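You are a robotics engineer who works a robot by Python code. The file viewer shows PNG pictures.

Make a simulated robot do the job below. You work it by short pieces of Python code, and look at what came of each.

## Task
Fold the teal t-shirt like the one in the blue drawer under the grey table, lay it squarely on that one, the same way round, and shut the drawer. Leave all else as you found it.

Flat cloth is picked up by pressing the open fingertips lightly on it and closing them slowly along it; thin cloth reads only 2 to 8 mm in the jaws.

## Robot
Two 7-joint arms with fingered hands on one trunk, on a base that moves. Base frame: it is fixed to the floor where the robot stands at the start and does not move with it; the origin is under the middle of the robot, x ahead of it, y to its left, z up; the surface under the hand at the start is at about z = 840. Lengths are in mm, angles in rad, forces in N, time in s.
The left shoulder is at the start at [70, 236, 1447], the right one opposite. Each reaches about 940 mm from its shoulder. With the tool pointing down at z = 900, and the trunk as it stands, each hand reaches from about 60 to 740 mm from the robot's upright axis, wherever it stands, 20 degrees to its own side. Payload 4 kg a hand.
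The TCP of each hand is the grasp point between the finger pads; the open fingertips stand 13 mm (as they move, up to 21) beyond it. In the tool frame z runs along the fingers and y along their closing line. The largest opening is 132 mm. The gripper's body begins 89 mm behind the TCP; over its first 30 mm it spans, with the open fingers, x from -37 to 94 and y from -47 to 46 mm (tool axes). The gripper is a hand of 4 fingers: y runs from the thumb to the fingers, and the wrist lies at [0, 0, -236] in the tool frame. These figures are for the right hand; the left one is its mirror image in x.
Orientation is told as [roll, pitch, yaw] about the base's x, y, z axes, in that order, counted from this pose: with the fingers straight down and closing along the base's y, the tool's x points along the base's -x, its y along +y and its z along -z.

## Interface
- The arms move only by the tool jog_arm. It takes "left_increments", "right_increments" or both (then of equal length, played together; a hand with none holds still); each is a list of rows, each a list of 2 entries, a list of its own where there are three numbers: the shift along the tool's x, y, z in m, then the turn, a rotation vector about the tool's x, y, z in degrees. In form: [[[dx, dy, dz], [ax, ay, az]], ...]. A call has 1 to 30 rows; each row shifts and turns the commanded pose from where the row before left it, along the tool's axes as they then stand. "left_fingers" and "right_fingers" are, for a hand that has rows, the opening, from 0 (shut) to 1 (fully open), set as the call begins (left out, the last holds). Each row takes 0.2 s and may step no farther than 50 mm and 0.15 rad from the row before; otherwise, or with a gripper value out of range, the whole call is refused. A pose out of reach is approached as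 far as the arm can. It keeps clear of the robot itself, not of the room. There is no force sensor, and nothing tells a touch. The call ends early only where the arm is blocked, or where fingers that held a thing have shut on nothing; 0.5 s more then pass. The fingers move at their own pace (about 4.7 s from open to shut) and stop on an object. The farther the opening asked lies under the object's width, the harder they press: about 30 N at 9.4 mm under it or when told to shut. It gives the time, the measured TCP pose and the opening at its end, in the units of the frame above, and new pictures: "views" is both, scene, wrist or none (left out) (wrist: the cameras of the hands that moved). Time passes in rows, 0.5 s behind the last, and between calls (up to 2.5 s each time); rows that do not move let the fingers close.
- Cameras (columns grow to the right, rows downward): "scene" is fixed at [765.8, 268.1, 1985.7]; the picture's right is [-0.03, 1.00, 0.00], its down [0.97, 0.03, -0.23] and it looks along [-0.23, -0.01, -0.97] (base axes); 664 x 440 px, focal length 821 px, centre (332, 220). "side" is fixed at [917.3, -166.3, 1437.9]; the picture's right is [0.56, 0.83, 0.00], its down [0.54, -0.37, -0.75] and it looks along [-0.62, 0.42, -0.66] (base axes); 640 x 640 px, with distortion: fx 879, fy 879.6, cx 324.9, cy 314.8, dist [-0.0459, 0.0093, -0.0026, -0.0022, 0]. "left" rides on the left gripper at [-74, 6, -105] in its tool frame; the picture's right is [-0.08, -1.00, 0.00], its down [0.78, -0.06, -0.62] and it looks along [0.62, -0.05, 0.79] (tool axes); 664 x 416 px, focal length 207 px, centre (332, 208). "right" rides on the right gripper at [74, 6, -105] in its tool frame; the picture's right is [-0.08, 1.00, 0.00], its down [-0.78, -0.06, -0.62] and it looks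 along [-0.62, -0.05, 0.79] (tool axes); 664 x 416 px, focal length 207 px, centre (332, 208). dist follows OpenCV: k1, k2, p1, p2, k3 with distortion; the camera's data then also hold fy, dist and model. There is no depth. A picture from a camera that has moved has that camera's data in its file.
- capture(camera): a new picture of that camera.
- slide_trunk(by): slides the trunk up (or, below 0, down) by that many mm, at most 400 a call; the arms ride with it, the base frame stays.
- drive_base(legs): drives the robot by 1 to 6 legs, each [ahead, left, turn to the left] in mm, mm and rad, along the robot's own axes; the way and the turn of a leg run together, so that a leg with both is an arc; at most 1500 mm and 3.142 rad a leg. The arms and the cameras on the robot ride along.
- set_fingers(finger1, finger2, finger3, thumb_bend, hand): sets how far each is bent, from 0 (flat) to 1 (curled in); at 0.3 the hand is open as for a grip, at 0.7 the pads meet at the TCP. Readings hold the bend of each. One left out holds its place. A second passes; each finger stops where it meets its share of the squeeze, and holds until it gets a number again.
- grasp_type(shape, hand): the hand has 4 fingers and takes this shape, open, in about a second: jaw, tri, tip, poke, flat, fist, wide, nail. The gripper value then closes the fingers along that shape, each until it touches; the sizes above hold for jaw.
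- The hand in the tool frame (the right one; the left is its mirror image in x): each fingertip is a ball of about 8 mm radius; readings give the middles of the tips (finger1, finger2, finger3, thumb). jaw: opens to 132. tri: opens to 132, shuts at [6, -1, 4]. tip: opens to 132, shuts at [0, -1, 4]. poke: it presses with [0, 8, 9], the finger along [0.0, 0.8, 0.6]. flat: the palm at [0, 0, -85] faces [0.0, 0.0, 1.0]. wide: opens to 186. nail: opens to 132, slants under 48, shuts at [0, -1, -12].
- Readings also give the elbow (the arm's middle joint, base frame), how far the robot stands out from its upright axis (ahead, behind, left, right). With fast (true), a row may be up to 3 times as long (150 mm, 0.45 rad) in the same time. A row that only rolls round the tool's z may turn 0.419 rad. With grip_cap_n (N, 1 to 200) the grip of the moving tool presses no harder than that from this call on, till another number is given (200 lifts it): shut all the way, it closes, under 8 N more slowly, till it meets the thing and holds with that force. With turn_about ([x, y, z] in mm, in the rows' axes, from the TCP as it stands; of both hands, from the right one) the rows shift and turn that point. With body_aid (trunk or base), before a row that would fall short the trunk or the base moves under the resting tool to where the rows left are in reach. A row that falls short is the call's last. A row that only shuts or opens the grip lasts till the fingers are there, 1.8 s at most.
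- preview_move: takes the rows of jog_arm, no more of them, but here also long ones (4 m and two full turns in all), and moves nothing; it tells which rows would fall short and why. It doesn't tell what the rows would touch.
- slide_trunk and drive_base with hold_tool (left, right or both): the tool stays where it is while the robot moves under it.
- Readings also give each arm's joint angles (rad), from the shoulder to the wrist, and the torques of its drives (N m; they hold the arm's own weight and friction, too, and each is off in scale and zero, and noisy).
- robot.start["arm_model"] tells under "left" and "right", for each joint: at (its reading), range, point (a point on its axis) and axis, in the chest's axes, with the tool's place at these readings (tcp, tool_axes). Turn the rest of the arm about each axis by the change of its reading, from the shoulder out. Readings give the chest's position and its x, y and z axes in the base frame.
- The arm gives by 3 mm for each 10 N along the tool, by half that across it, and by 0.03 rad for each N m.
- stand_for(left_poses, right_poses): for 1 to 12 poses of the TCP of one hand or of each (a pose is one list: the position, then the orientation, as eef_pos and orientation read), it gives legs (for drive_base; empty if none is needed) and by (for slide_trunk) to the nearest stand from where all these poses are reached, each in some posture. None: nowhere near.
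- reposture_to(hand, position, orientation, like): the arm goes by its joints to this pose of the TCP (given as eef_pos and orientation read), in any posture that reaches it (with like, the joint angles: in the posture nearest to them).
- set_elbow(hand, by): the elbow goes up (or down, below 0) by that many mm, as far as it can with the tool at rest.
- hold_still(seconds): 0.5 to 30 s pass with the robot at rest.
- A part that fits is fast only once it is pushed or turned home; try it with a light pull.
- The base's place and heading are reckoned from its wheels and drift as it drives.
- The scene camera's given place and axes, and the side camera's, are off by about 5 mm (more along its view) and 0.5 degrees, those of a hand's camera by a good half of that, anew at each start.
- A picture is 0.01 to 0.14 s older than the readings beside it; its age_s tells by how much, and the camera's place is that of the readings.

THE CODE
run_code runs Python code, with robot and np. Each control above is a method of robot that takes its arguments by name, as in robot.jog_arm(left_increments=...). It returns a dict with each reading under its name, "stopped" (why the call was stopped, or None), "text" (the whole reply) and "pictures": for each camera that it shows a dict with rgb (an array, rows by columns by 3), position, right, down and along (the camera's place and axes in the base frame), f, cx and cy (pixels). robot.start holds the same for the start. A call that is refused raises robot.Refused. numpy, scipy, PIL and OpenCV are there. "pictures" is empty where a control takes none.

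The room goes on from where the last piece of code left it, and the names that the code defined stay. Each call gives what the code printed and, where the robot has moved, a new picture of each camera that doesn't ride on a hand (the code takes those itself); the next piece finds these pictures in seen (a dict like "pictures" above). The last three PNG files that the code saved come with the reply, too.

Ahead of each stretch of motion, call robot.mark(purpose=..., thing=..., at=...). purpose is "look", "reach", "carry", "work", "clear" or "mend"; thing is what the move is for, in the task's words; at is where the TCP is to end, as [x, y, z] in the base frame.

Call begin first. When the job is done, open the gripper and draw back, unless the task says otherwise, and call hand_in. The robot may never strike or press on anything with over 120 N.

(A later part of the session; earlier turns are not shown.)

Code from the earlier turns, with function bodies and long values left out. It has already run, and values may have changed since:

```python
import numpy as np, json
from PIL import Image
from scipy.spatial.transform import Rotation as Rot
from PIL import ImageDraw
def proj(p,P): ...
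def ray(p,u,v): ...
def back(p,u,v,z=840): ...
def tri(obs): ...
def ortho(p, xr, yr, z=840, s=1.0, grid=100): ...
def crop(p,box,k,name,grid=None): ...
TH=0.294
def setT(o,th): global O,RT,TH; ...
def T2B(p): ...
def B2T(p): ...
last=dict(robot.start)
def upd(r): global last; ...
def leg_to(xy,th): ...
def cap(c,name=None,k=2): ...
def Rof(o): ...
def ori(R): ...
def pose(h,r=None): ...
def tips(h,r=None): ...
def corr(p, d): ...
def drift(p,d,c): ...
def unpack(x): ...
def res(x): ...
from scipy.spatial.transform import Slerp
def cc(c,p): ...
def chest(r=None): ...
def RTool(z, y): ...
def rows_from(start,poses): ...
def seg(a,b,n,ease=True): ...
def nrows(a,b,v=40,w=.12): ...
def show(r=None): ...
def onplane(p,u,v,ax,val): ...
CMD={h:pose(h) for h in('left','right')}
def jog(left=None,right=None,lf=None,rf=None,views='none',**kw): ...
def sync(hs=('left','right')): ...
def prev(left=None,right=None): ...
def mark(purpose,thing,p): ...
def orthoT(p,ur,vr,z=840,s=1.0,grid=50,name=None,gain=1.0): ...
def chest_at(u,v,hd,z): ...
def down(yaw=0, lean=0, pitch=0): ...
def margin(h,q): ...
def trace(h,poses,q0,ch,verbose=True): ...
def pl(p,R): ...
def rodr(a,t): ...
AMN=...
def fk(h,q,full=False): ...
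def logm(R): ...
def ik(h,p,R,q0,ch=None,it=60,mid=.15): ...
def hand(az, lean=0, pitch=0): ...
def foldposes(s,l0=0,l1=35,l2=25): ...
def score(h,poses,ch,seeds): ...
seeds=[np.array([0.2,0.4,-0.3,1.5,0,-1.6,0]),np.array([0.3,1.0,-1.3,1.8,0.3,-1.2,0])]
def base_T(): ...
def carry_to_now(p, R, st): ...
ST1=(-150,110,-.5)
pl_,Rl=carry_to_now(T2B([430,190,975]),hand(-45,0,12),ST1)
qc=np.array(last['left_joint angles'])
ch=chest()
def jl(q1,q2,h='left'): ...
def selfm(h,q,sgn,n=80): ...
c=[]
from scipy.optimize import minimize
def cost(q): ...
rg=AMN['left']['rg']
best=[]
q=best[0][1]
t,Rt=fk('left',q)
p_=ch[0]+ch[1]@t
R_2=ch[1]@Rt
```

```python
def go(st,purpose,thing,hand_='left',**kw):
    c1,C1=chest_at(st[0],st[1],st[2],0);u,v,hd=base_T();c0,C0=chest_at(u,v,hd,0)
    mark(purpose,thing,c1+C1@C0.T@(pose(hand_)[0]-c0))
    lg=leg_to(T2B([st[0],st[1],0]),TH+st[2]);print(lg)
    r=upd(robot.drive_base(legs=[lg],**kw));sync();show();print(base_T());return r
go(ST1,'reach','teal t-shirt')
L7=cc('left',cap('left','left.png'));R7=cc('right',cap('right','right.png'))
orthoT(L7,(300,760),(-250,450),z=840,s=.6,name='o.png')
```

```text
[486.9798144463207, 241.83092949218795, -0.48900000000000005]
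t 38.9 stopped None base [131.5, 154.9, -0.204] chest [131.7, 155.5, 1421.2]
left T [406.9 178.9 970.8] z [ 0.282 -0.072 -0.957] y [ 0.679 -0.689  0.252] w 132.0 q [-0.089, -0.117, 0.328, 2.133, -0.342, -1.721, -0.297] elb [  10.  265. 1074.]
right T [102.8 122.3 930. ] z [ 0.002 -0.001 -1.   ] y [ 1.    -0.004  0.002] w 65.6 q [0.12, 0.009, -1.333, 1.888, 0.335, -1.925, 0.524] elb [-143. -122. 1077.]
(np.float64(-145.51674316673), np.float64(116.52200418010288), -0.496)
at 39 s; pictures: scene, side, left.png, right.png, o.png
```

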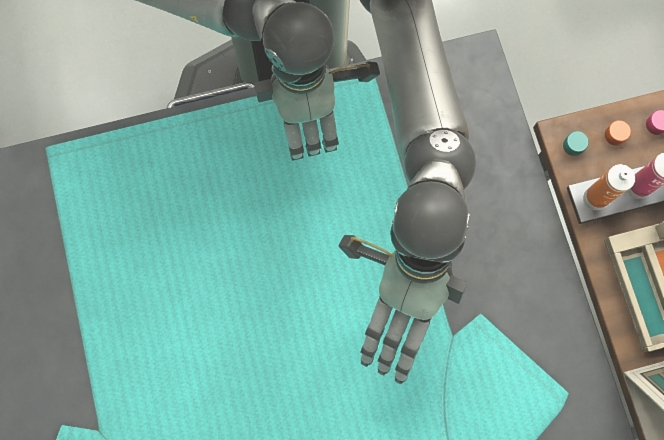

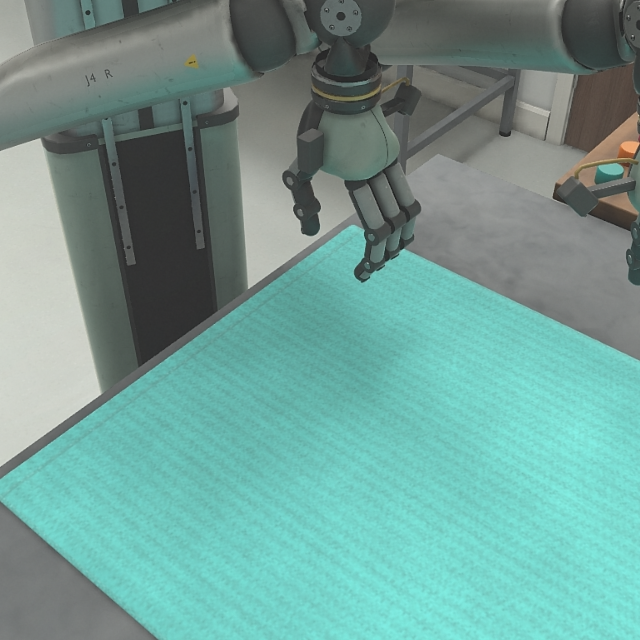

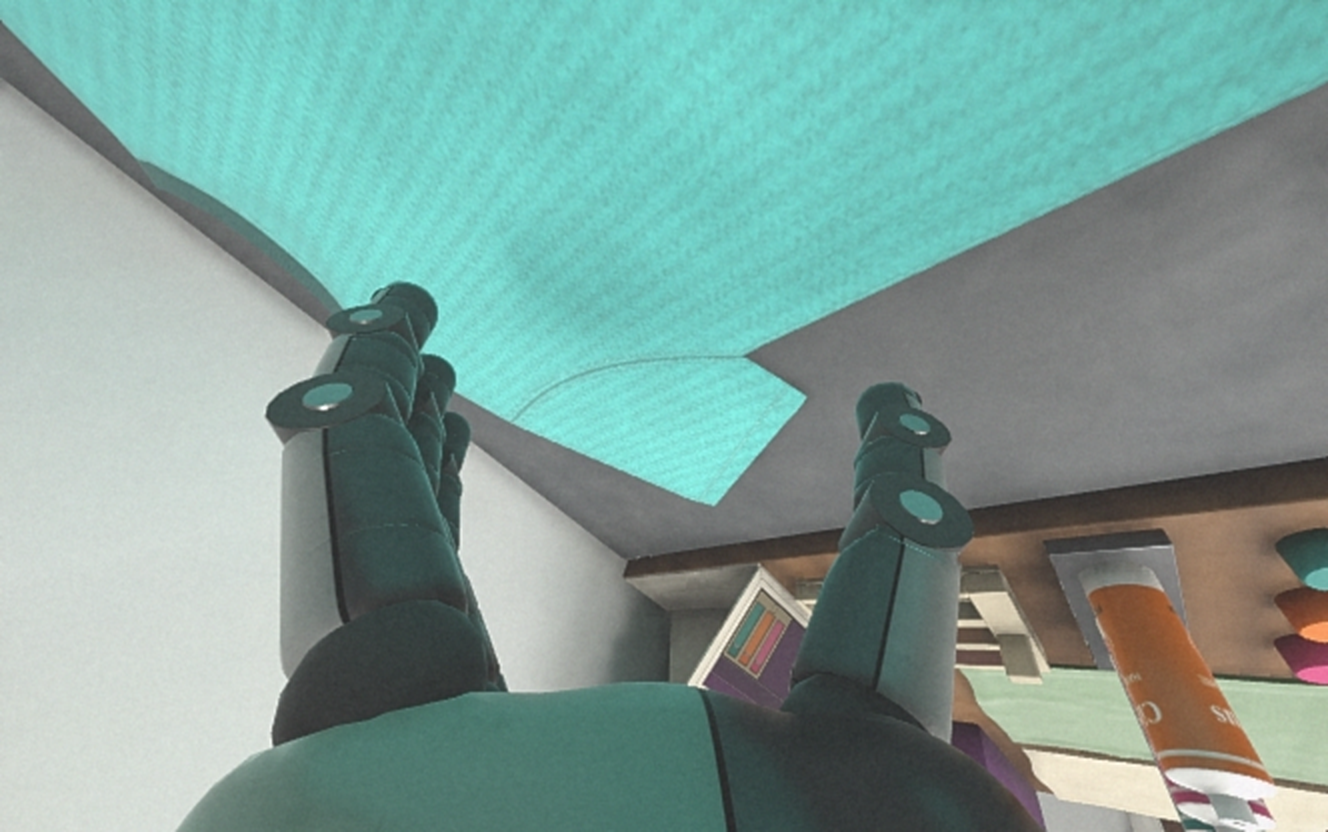

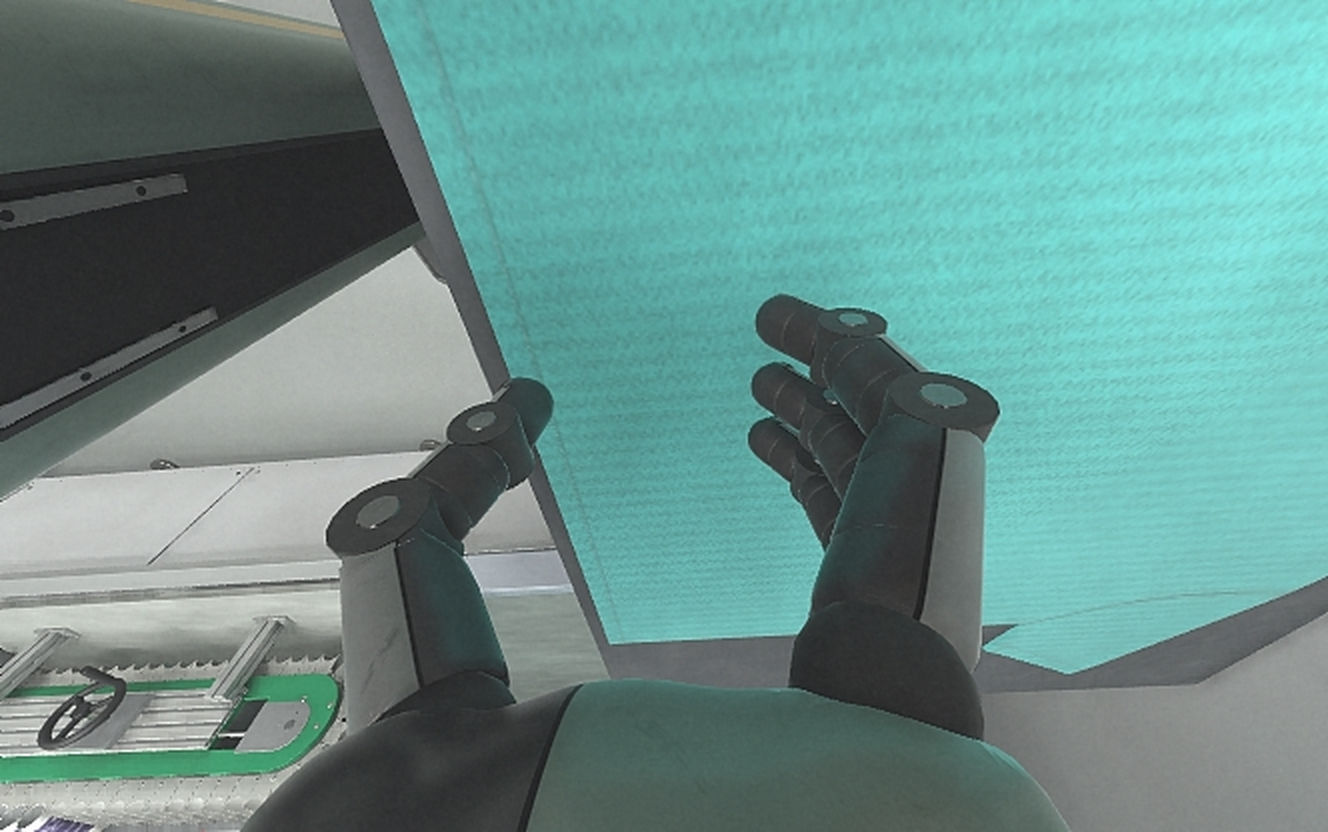

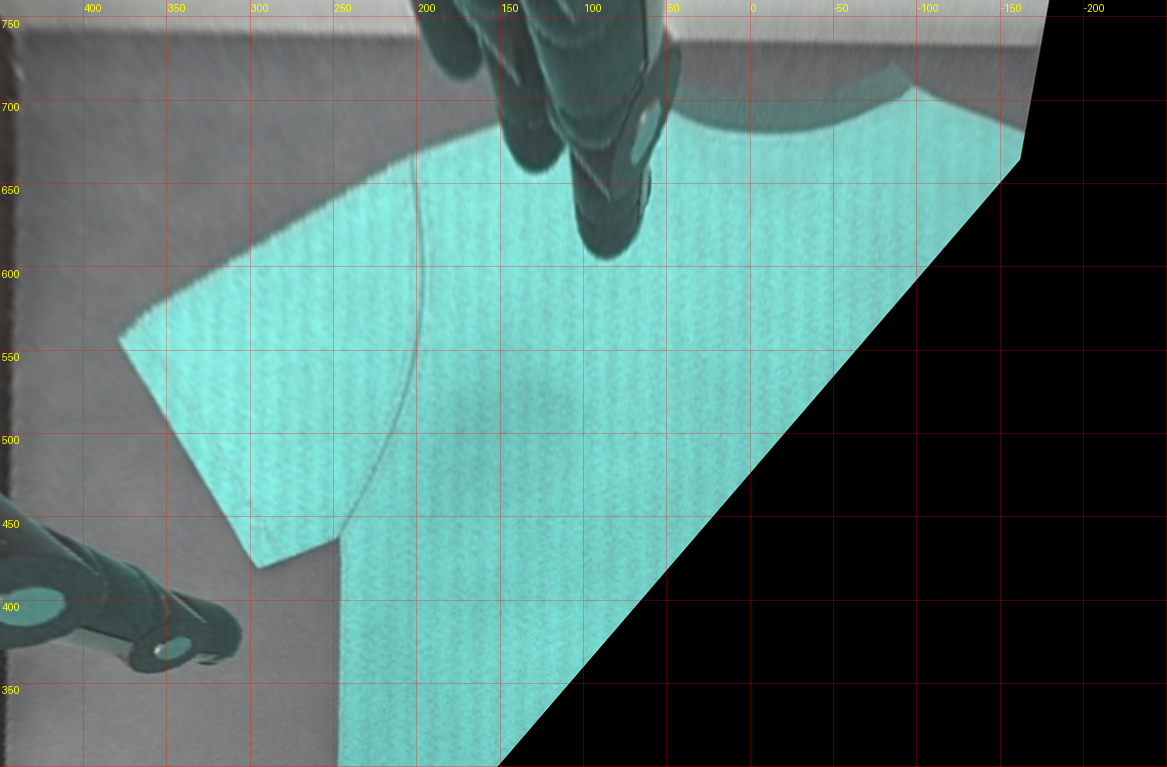

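```python
gR=(T2B([58,237,872]),hand(0));gL=(T2B([517,338,872]),hand(40))
mark('reach','teal t-shirt',gL[0])
upd(robot.grasp_type(shape='tip',hand='left'));upd(robot.grasp_type(shape='tip',hand='right'))
print(last['left_fingertips'],last['right_fingertips'],last['left_bend'])
n=max(nrows(CMD['left'],gL),nrows(CMD['right'],gR),14)
pL=seg(CMD['left'],gL,n);pR=seg(CMD['right'],gR,n)
r=prev(left=pL,right=pR)
if 'every row' in r['text']:
    jog(left=pL,right=pR,lf=.38,rf=.38);show();print(last['left_fingertips'],last['right_fingertips'])
    L8=cc('left',cap('left','left.png'));R8=cc('right',cap('right','right.png'))
```

```text
[[-23.7, 102.0, -12.1], [-0.4, 73.6, 5.7], [22.8, 101.8, -11.8], [0.3, -76.7, 4.3]] [[22.8, 98.2, -7.7], [-0.7, 73.1, 4.5], [-23.1, 96.5, -8.7], [0.3, -73.1, 3.2]] [0.01, 0.3, 0.01, 0.3]
right hand would fall short: row 11, 12, 13, 14 (row 11: the arm would meet the robot's body; short by 10.0 mm and 0.0 rad; the last pose is in reach with the trunk moved by -700.0 mm; with body_aid the robot looks for a place from which the rows are in reach)
left fingertips at the last pose, as now bent (base frame): [[777.0, 630.0, 884.0], [743.0, 619.0, 867.0], [739.0, 655.0, 884.0], [661.0, 494.0, 868.0]]
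right fingertips at the last pose, as now bent (base frame): [[379.0, 379.0, 880.0], [361.0, 350.0, 867.0], [391.0, 335.0, 880.0], [221.0, 308.0, 868.0]]
at 41 s; pictures: scene, side
```

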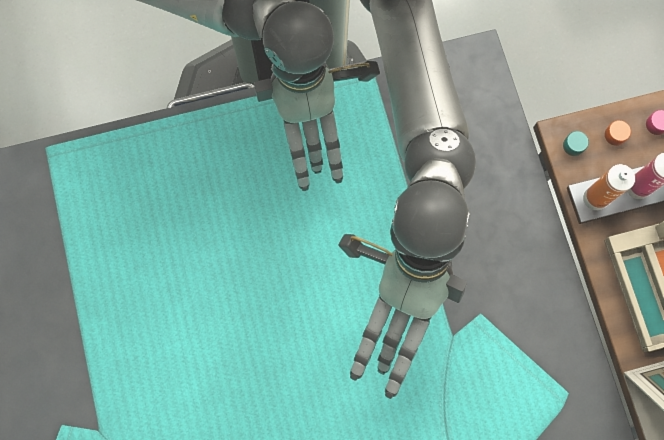

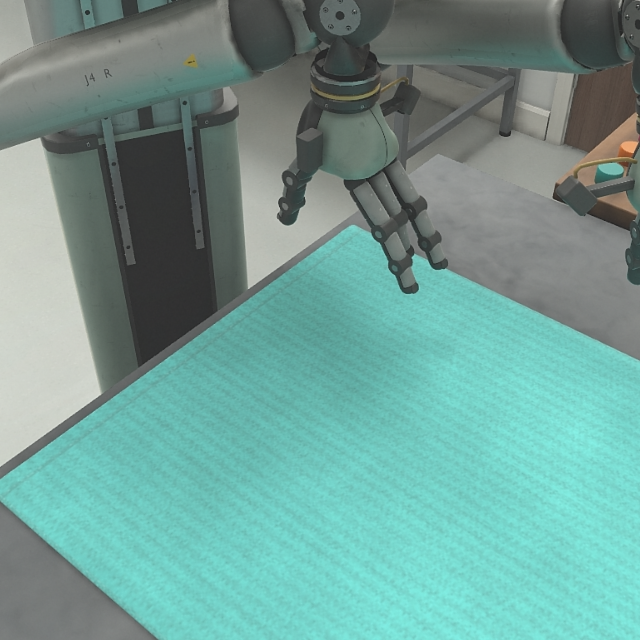

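```python
def pv(left=None,right=None):
    a={}
    n=max(len(left or []),len(right or []))
    if left:a['left_increments']=rows_from(CMD['left'],list(left)+[left[-1]]*(n-len(left)))
    if right:a['right_increments']=rows_from(CMD['right'],list(right)+[right[-1]]*(n-len(right)))
    r=robot.preview_move(**a);return ' | '.join(l for l in r['text'].split('\n') if 'fingertips' not in l)
print('right only',pv(right=pR))
print('left first',pv(left=pL,right=[CMD['right']]*14+pR))
for nm,g in dict(lean10=(T2B([58,237,853]),hand(0,10)),lean20=(T2B([58,237,853]),hand(0,20)),pitchm=(T2B([58,237,853]),hand(0,0,-10)),u100=(T2B([100,237,853]),hand(0)),v200=(T2B([58,200,853]),hand(0))).items():
    print(nm,pv(left=pL,right=seg(CMD['right'],g,14)))
o=trace('right',pR[6:12],last['right_joint angles'],chest())
for q,e,er in o:
    P=fk('right',q,True)[2];print(P[3].round(0),P[4].round(0),P[5].round(0))
```

```text
right only right hand would fall short: row 7, 8, 9, 10, 11, 12, 13, 14 (row 7: the arm would meet the other arm; short by 7.0 mm and 0.0 rad; the last pose is in reach with the trunk moved by -700.0 mm; with body_aid the robot looks for a place from which the rows are in reach)
left first right hand would fall short: row 25, 26, 27, 28 (row 25: the arm would meet the robot's body; short by 10.0 mm and 0.0 rad; the last pose is in reach with the trunk moved by -700.0 mm; with body_aid the robot looks for a place from which the rows are in reach)
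lean10 every row is in reach
lean20 every row is in reach
pitchm right hand would fall short: row 8, 9, 10, 11, 12, 13, 14 (row 8: the arm would meet the robot's body; short by 12.0 mm and 0.017 rad; the last pose is in reach with the trunk moved by -650.0 mm; with body_aid the robot looks for a place from which the rows are in reach)
u100 right hand would fall short: row 8, 9, 10, 11, 12, 13, 14 (row 8: the arm would meet the robot's body; short by 9.0 mm and 0.0 rad; no clear posture reaches the last pose from here; it does with the base 0.0 mm ahead and 100.0 to the left; it does with the tool turned by [0.506, 0.157, 0.0] rad about the base axes; with body_aid the robot looks for a place from which the rows are in reach)
v200 every row is in reach
   right [ 80. 180. 901.] [ 0.04 -0.07 -1.35  1.75  0.08 -1.82  0.78] err 0.0 0.0 m 0.18 elb [-157.  -84. 1078.]
   right [ 77. 189. 896.] [ 0.04 -0.08 -1.37  1.72  0.08 -1.81  0.8 ] err 0.0 0.0 m 0.2 elb [-156.  -80. 1078.]
   right [ 73. 199. 891.] [ 0.03 -0.1  -1.39  1.69  0.07 -1.79  0.82] err 0.0 0.0 m 0.21 elb [-155.  -75. 1079.]
   right [ 69. 208. 887.] [ 0.03 -0.11 -1.4   1.66  0.06 -1.78  0.85] err 0.0 0.0 m 0.23 elb [-154.  -71. 1080.]
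   right [ 66. 217. 882.] [ 0.03 -0.12 -1.42  1.64  0.06 -1.76  0.87] err 0.0 0.0 m 0.24 elb [-153.  -66. 1081.]
   right [ 63. 225. 878.] [ 0.03 -0.13 -1.43  1.61  0.05 -1.75  0.89] err 0.0 0.0 m 0.26 elb [-152.  -62. 1082.]
[  87. -182. -344.] [ 147.   90. -303.] [ 169.  163. -284.]
[  85. -178. -343.] [ 140.   96. -307.] [ 161.  170. -288.]
[  84. -173. -342.] [ 134.  102. -311.] [ 153.  177. -293.]
[  83. -169. -341.] [ 128.  108. -314.] [ 146.  183. -298.]
[  81. -164. -341.] [ 123.  113. -317.] [ 139.  189. -302.]
[  80. -160. -340.] [ 118.  118. -320.] [ 132.  194. -306.]
at 41 s; pictures: scene, side
```

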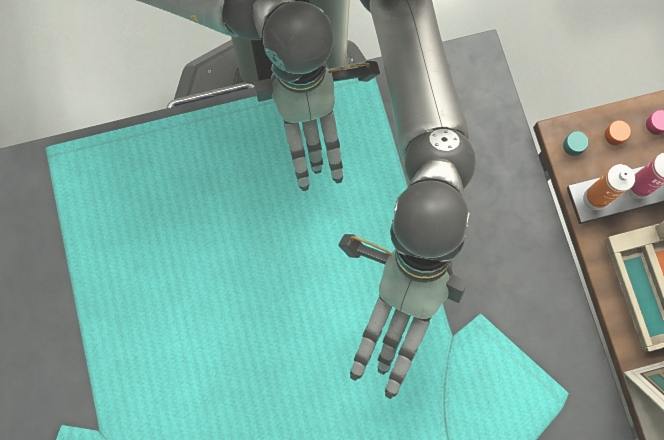

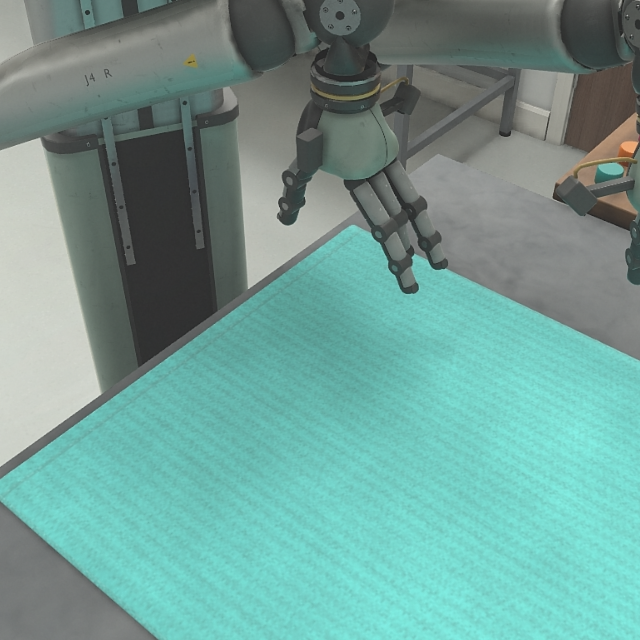

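```python
def dirv(az): return np.array([np.cos(np.radians(az)),np.sin(np.radians(az)),0])
def arc(s,F,p0,p1,R0,Rm,R1,n,hk=.8,ease=True):
    # from p0 over the fold line to p1 (table frame), height hk*radius
    r=abs(p0[1]-s*F);sl=Slerp([0,.5,1],Rot.from_matrix([R0,Rm,R1]));out=[]
    for k in range(1,n+1):
        t=k/n
        if ease:t=.5*t+.5*(3*t*t-2*t**3)
        a=np.pi*t;w=.75*(1-np.cos(a))/2+.25*t
        p=np.array(p0,float)+(np.array(p1,float)-p0)*w;p[2]+=hk*r*np.sin(a)
        out.append((T2B(p),sl(t).as_matrix()))
    return out
gR=(T2B([45.6,219.4,872]),hand(-45));gL=(T2B([545,334,872]),hand(80))
n=max(nrows(CMD['left'],gL),nrows(CMD['right'],gR),14);print(n)
pL=seg(CMD['left'],gL,n);pR=seg(CMD['right'],gR,n)
print(pv(left=pL,right=pR))
def tryfold(s,hemh,slvh,pre_h,pre_s,N=12,pit=15,l1=0):
    h0=(T2B([60,s*205,851]),hand(-s*45));s0=(T2B([541,s*312,851]),hand(s*80))
    ph=[pre_h,h0]+arc(s,150,[60,s*205,851],[58,s*92,860],h0[1],hand(-s*90),hand(-s*135,0,l1),N)
    ps=[pre_s,s0]+arc(s,150,[541,s*312,851],[541,-s*12,862],s0[1],hand(s*90,-s*pit),hand(s*100,-s*pit),N)
    return pv(**{hemh:ph,slvh:ps})
for pit in(0,15,25):
  for l1 in(0,-15): print(pit,l1,tryfold(1,'right','left',gR,gL,pit=pit,l1=l1))
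print(RT.T@hand(90,-15)[:,2],RT.T@hand(-135,0,-15)[:,2])
```

```text
19
every row is in reach
0 0 every row is in reach
0 -15 every row is in reach
15 0 every row is in reach
15 -15 every row is in reach
25 0 every row is in reach
25 -15 every row is in reach
[ 0.259 -0.    -0.966] [ 0.183  0.183 -0.966]
at 41 s; pictures: scene, side
```

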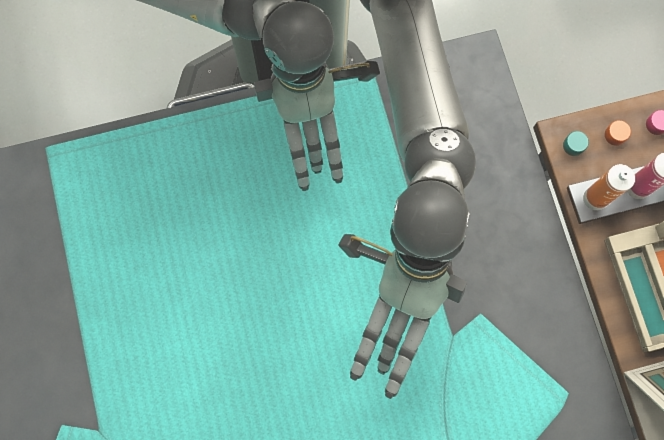

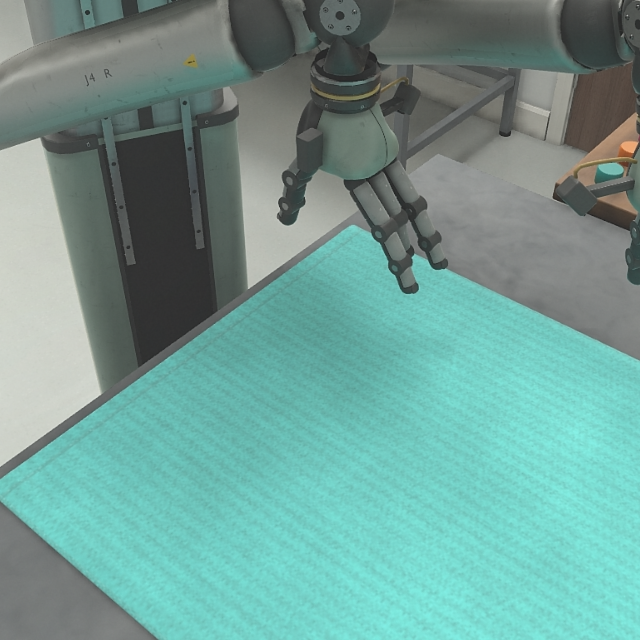

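```python
mark('reach','teal t-shirt',gL[0])
jog(left=pL,right=pR,lf=.38,rf=.35);show();print(last['left_fingertips'],last['right_fingertips'])
print(B2T(tips('left')),B2T(tips('right')))
L8=cc('left',cap('left','left.png'));R8=cc('right',cap('right','right.png'))
W=Image.new('RGB',(1400,700))
W.paste(orthoT(L8,(420,630),(220,430),z=840,s=.3,grid=20),(0,0));W.paste(orthoT(R8,(-40,170),(100,310),z=840,s=.3,grid=20),(700,0));W.save('o.png')
```

```text
left err(T) [ 0.1 -0.6 -0.3] rot [-0.001 -0.003  0.002]
right err(T) [-0.5  0.5 -0.2] rot [-0.001  0.004  0.001]
t 45.5 stopped None base [131.4, 154.9, -0.204] chest [132.7, 157.0, 1421.3]
left T [545.1 333.4 871.7] z [ 0.003 -0.001 -1.   ] y [0.172 0.985 0.   ] w 49.6 q [0.339, 0.211, 0.452, 1.253, 0.433, -1.649, 0.97] elb [ 189.  300. 1113.]
right T [ 45.1 219.9 871.8] z [-0.004 -0.001 -1.   ] y [ 0.708 -0.706 -0.002] w 45.2 q [0.059, -0.089, -1.559, 1.649, 0.339, -1.749, 1.511] elb [-152.  -79. 1079.]
[[-23.0, 102.3, -10.8], [0.1, 32.1, 6.0], [22.9, 102.0, -11.0], [-0.6, -35.0, 3.2]] [[23.2, 103.0, -13.6], [0.4, 31.0, 6.1], [-22.4, 102.8, -11.5], [0.4, -32.2, 3.7]]
[[585.38  430.201 882.569]
 [550.591 365.017 865.7  ]
 [540.114 437.807 882.631]
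 [539.722 298.799 868.502]] [[134.479 163.619 885.101]
 [ 67.321 198.301 865.636]
 [102.123 131.475 883.184]
 [ 22.589 242.941 868.163]]
at 46 s; pictures: scene, side, left.png, right.png, o.png
```

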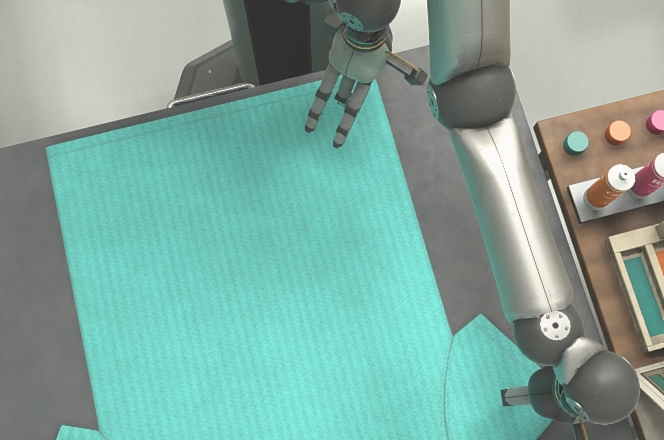

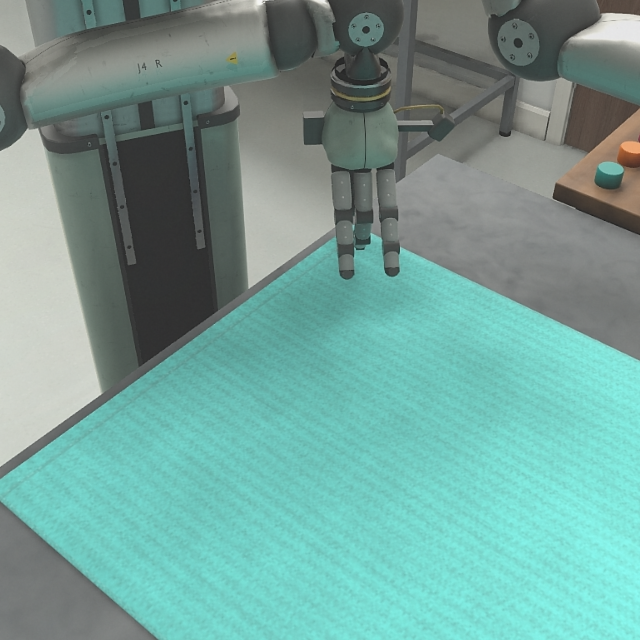

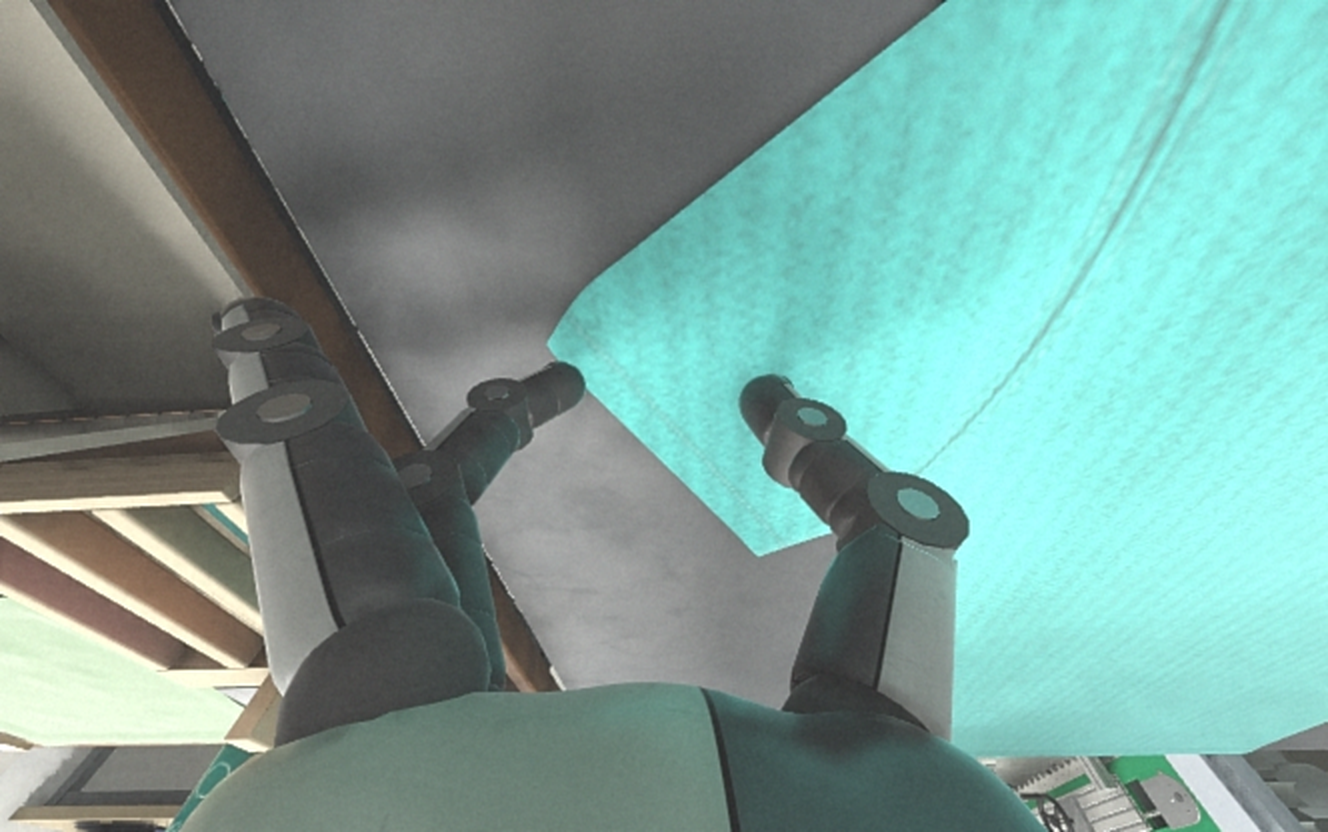

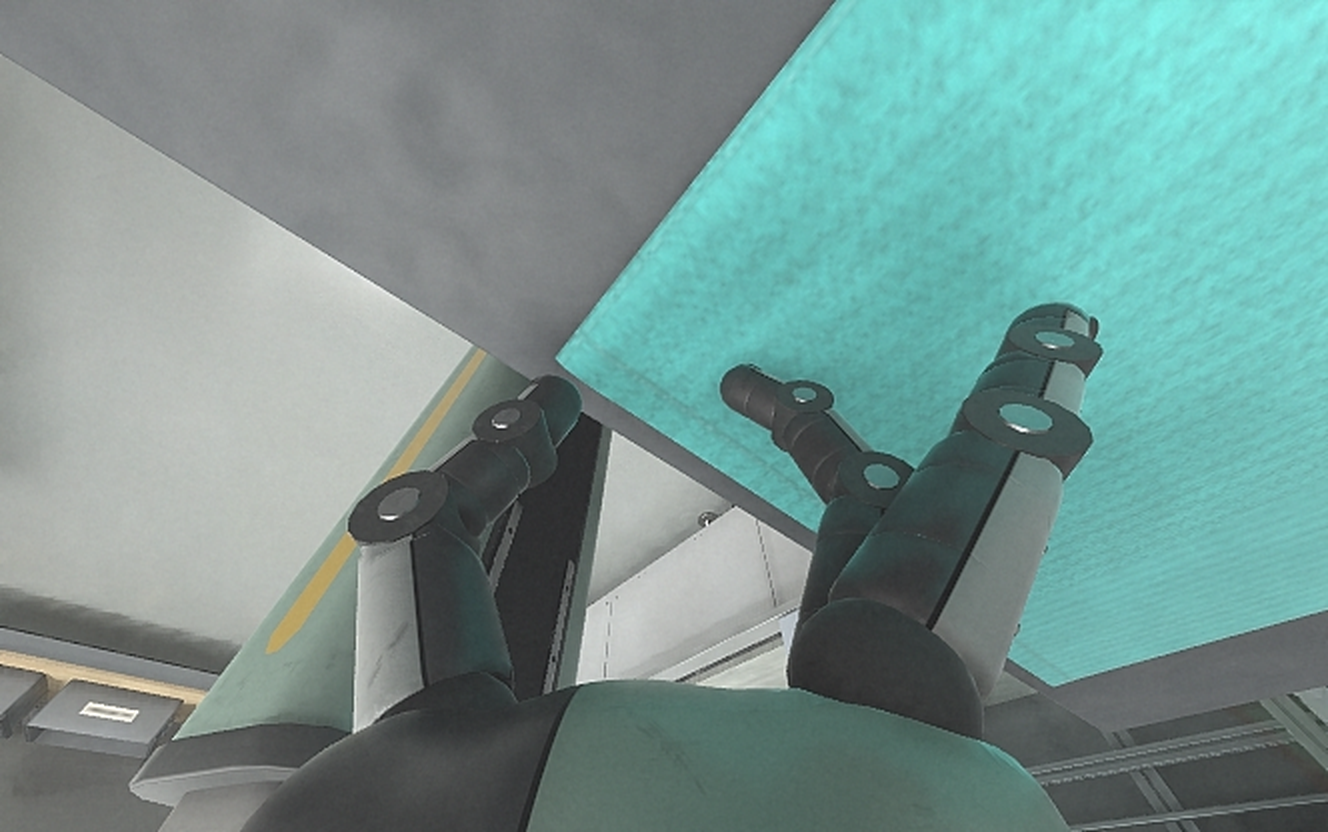

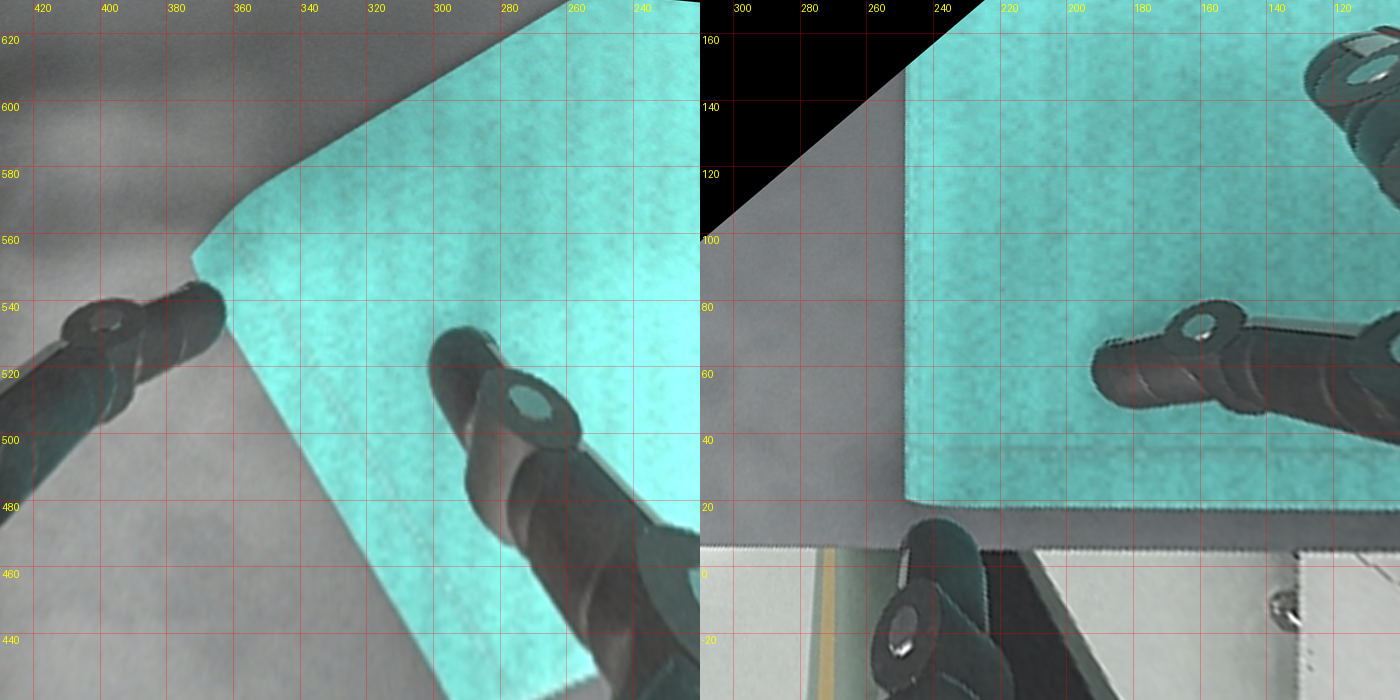

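```python
def overlay(p,P,box,k):
    I=crop(p,box,k,None);D=ImageDraw.Draw(I);uv,z=proj(p,P)
    for (u,v),zz in zip(uv,z):
        r_=8/zz*p['f']*k;cx_,cy_=(u-box[0]+.5)*k,(v-box[1]+.5)*k
        D.ellipse([cx_-r_,cy_-r_,cx_+r_,cy_+r_],outline=(255,0,0))
    return I
Lraw=cap('left');Rraw=cap('right')
W=Image.new('RGB',(1500,1000))
for i,(p,h) in enumerate(((L8,'left'),(corr(Lraw,np.zeros(6)),'left'),(R8,'right'),(corr(Rraw,np.zeros(6)),'right'))):
    W.paste(overlay(p,tips(h),(255,150,405,250),5),((i%2)*750,(i//2)*500))
W.save('a.png')
for z in(836,840,844):
    a_,b_=B2T(back(L8,273.5,171.5,z)),B2T(back(L8,379.5,277.5,z));print(z,a_,b_,np.linalg.norm(a_-b_))
    a_,b_=B2T(back(R8,277.5,178.5,z)),B2T(back(R8,527,343,z));print(z,a_,b_,np.linalg.norm(a_-b_))
```

```text
836 [551.385 373.681 836.   ] [404.404 287.126 836.   ] 170.57293941568864
836 [ 18.263 247.701 836.   ] [  12.532 -291.969  836.   ] 539.6997509305567
840 [553.37 372.26 840.  ] [410.572 288.169 840.   ] 165.718404245475
840 [ 20.804 248.313 840.   ] [  15.232 -276.364  840.   ] 524.7058400646193
844 [555.355 370.839 844.   ] [416.74  289.211 844.   ] 160.86386907526148
844 [ 23.346 248.925 844.   ] [  17.932 -260.758  844.   ] 509.7119291986821
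at 46 s; pictures: a.png
```

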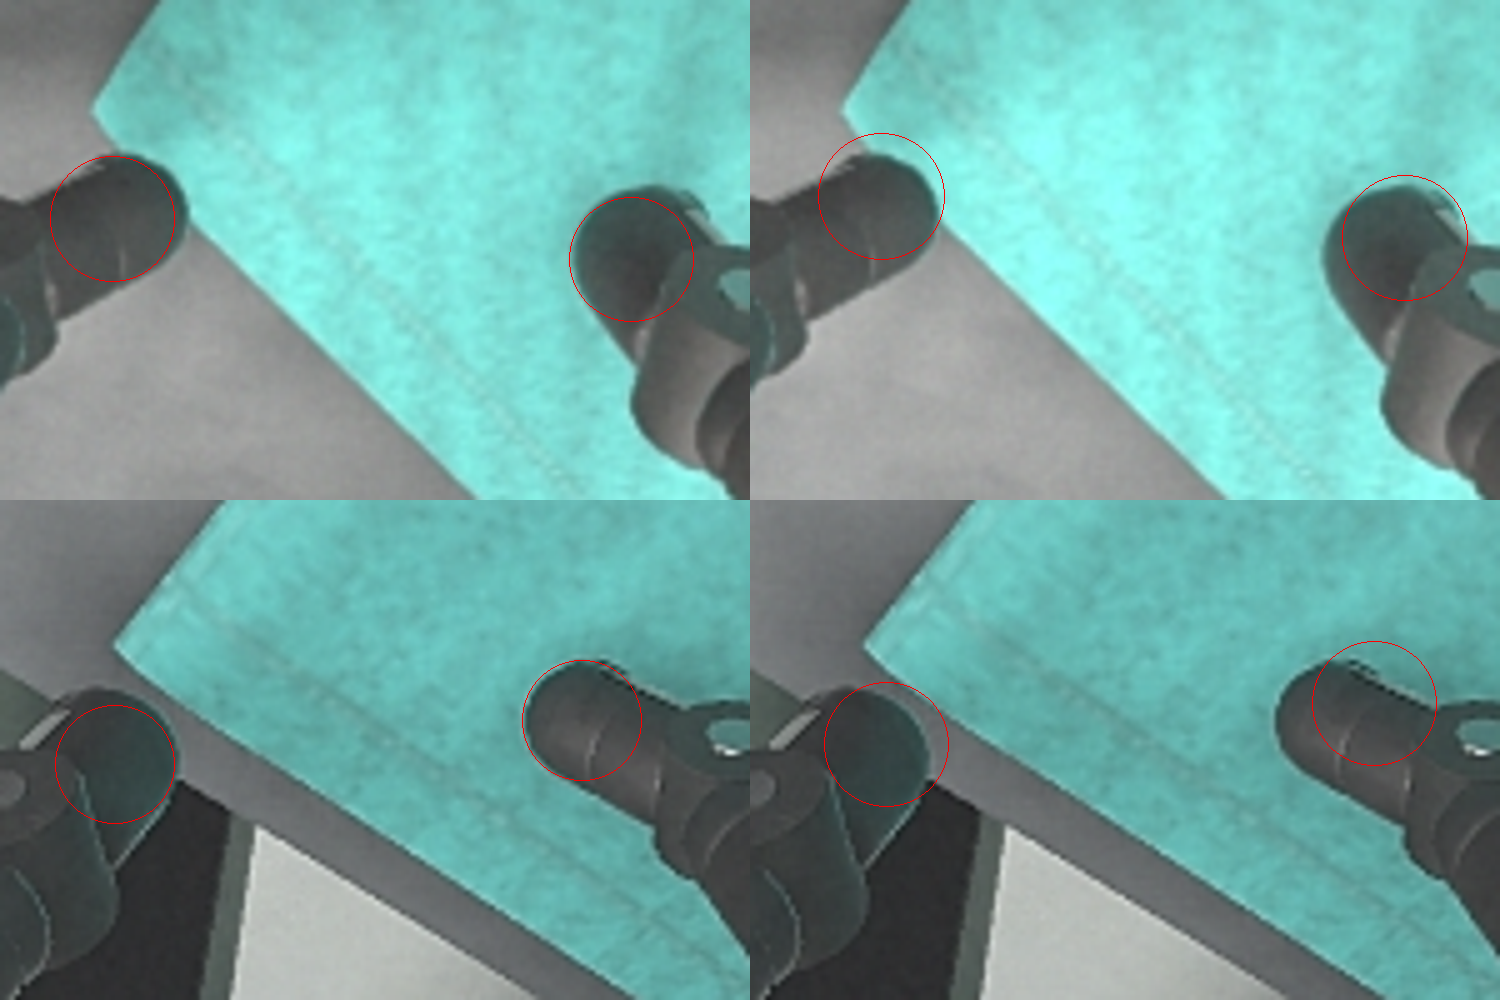

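```python
gR=(T2B([53.5,217.5,854]),hand(-45));gL=(T2B([548.5,326,854]),hand(80))
mark('reach','teal t-shirt',gL[0])
print(last['left_joint torques'],last['right_joint torques'])
jog(left=seg(CMD['left'],gL,4),right=seg(CMD['right'],gR,4));show();print(last['left_fingertips'],last['right_fingertips'])
print(last['left_joint torques'],last['right_joint torques'])
def both(name='h.png',box=(200,110,464,290),k=3):
    global Lc,Rc
    Lc=cc('left',cap('left'));Rc=cc('right',cap('right'))
    a=crop(Lc,box,k,None);b=crop(Rc,box,k,None);W=Image.new('RGB',(a.width*2,a.height));W.paste(a,(0,0));W.paste(b,(a.width,0));W.save(name)
both()
```

```text
[14.07, 9.42, -0.23, 8.13, 0.04, -0.01, 0.13] [0.88, -9.26, 0.89, 10.93, -0.07, 0.02, -0.05]
left err(T) [0.2 0.5 3.1] rot [ 0.001 -0.007  0.001]
right err(T) [-0.5  0.3  0.5] rot [-0.     0.003  0.001]
t 46.8 stopped None base [131.4, 154.9, -0.204] chest [131.0, 156.2, 1421.6]
left T [548.7 326.5 857.1] z [ 0.007  0.001 -1.   ] y [0.173 0.985 0.002] w 50.4 q [0.36, 0.199, 0.457, 1.19, 0.428, -1.593, 0.972] elb [ 192.  294. 1116.]
right T [ 53.  217.8 854.5] z [-0.003 -0.    -1.   ] y [ 0.708 -0.706 -0.002] w 45.2 q [0.044, -0.096, -1.525, 1.592, 0.33, -1.696, 1.484] elb [-153.  -74. 1080.]
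[[-23.0, 102.3, -10.8], [0.3, 33.0, 4.9], [22.9, 102.0, -11.0], [-0.6, -35.0, 3.2]] [[23.2, 103.0, -13.6], [-0.1, 29.7, 4.8], [-22.4, 102.8, -11.5], [0.4, -32.2, 3.7]]
[13.41, 6.5, -0.09, 5.68, -0.19, 0.04, 0.08] [1.13, -9.61, 0.59, 8.89, -0.14, 0.13, -0.1]
at 47 s; pictures: scene, side, h.png
```

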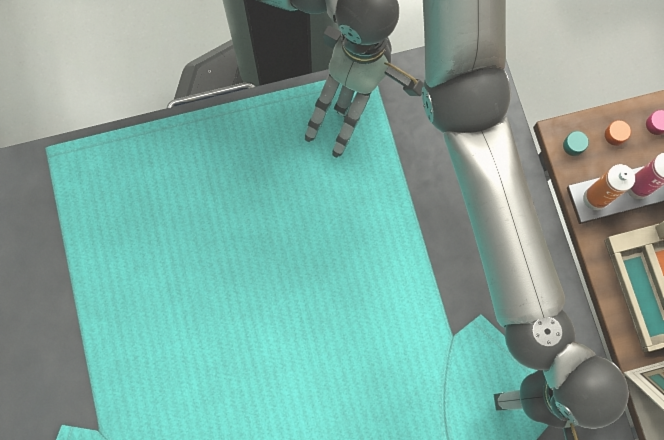

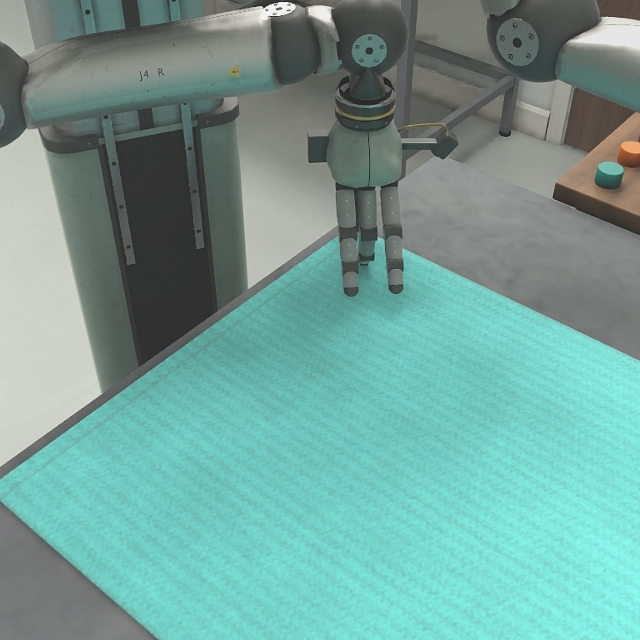

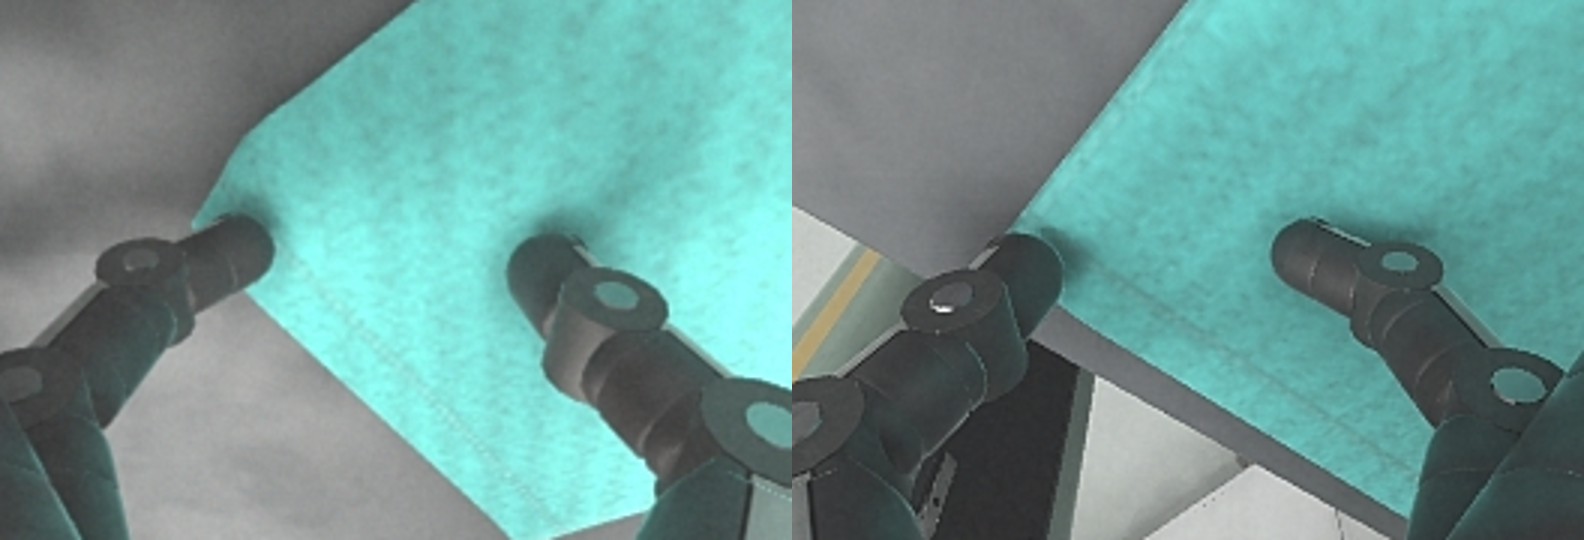

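```python
def closing(h,d,z,n,tot=12):
    p,R=CMD[h];out=[]
    for k in range(1,tot+1):
        q=p+R[:,1]*d*min(k/n,1);q[2]=z;out.append((q,R))
    return out
mark('work','teal t-shirt',closing('left',-23,855,9)[-1][0])
jog(left=closing('left',-23,855,9),right=closing('right',20,852.5,8),lf=0,rf=0);show();print(last['left_fingertips'],last['right_fingertips'])
both()
```

```text
left err(T) [ 0.5 -0.6  3. ] rot [-0.001 -0.007  0.001]
right err(T) [0.4 0.4 1.7] rot [ 0.     0.003 -0.001]
t 50.1 stopped None base [131.4, 154.9, -0.204] chest [131.3, 155.8, 1421.5]
left T [545.  302.7 858. ] z [ 0.007 -0.001 -1.   ] y [0.173 0.985 0.   ] w 0.0 q [0.354, 0.178, 0.412, 1.215, 0.45, -1.604, 0.997] elb [ 188.  287. 1113.]
right T [ 68.  203.7 854.2] z [-0.003  0.    -1.   ] y [ 0.707 -0.708 -0.002] w 0.0 q [0.047, -0.089, -1.475, 1.597, 0.319, -1.696, 1.447] elb [-152.  -78. 1079.]
[[-23.1, 97.3, -7.3], [0.0, 7.8, 5.2], [23.3, 97.6, -7.8], [-0.1, -8.2, 3.4]] [[23.1, 95.0, -5.7], [0.3, 7.7, 4.3], [-22.3, 94.6, -6.0], [-0.3, -9.3, 5.0]]
at 50 s; pictures: scene, side, h.png
```

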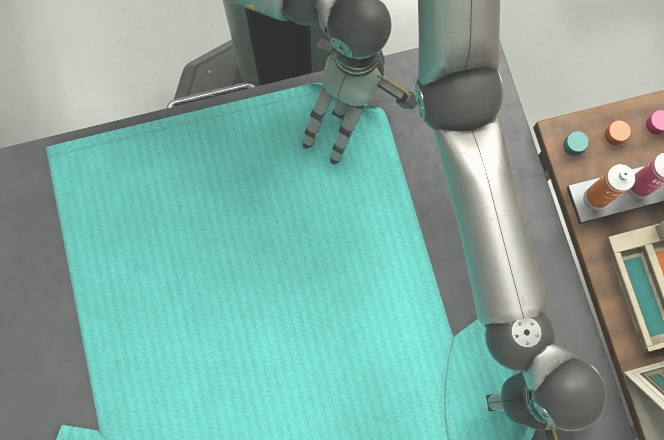

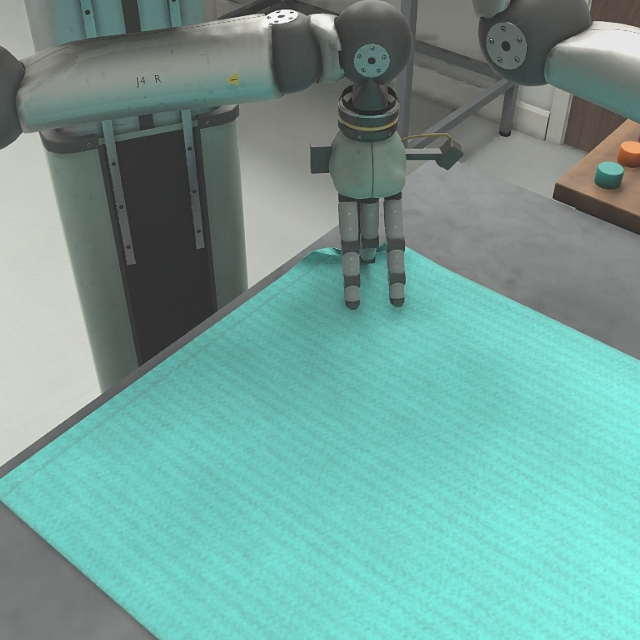

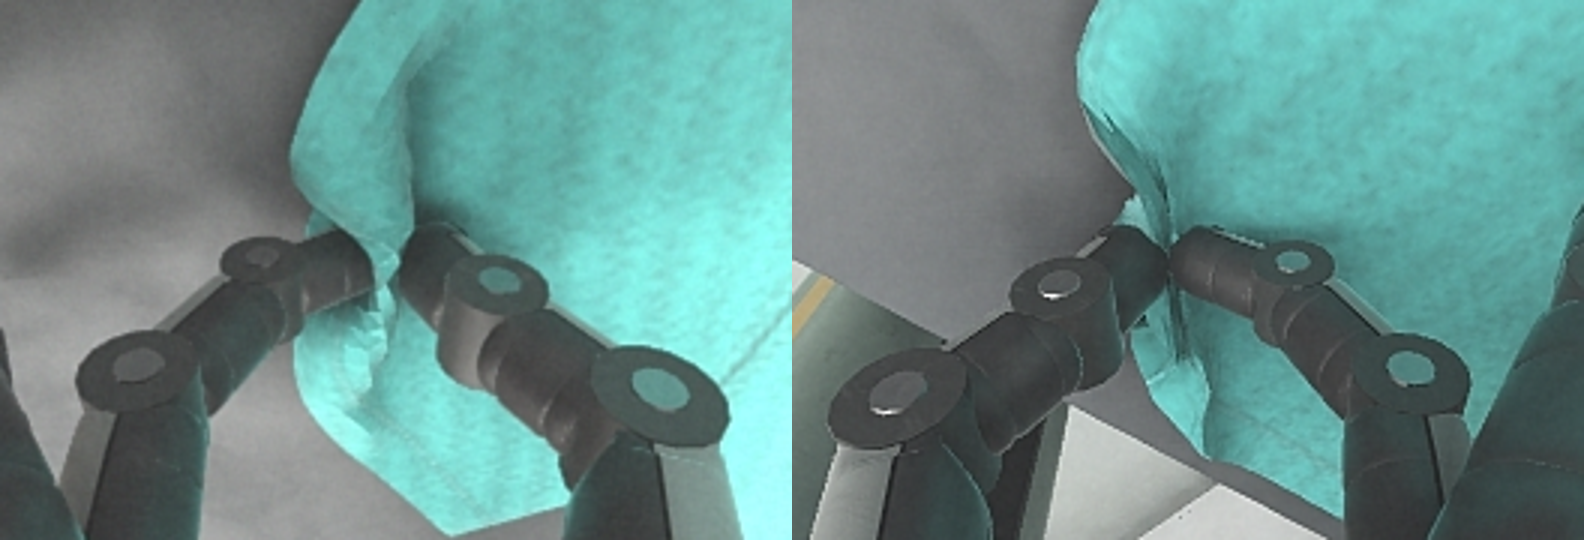

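```python
hp=B2T(CMD['right'][0]);sp=B2T(CMD['left'][0]);print(hp,sp)
N=20
aR=arc(1,149,hp,[66,97,864],CMD['right'][1],hand(-90),hand(-135,0,-10),N,hk=.85)
aL=arc(1,143,sp,[545,-12,870],CMD['left'][1],hand(90,-12),hand(100,-10),N,hk=.85)
print(pv(left=aL,right=aR))
mark('work','teal t-shirt',aL[-1][0])
jog(left=aL[:10],right=aR[:10]);show()
both(box=(0,0,664,416),k=1)
Image.fromarray(Lc['rgb']).resize((1328,832)).save('left.png');Image.fromarray(Rc['rgb']).resize((1328,832)).save('right.png')
```

```text
[ 67.642 203.358 852.5  ] [544.506 303.349 855.   ]
every row is in reach
left err(T) [-0.3 -0.4  0.3] rot [ 0.002 -0.003  0.003]
right err(T) [-0.1 -0.2  0. ] rot [ 0.002 -0.    -0.002]
t 53.0 stopped None base [131.4, 154.9, -0.204] chest [132.8, 155.1, 1421.3]
left T [544.5 145.3 999.1] z [ 0.21   0.003 -0.978] y [-0.003  1.     0.002] w 0.0 q [0.37, 0.251, -0.117, 1.618, 0.663, -1.84, 1.485] elb [ 198.  291. 1119.]
right T [ 66.7 149.9 904.5] z [ 0.     0.002 -1.   ] y [-0.002 -1.    -0.002] w 0.0 q [0.183, 0.017, -1.571, 1.838, 0.644, -1.876, 2.025] elb [-131. -131. 1080.]
at 54 s; pictures: scene, side, h.png, left.png, right.png
```

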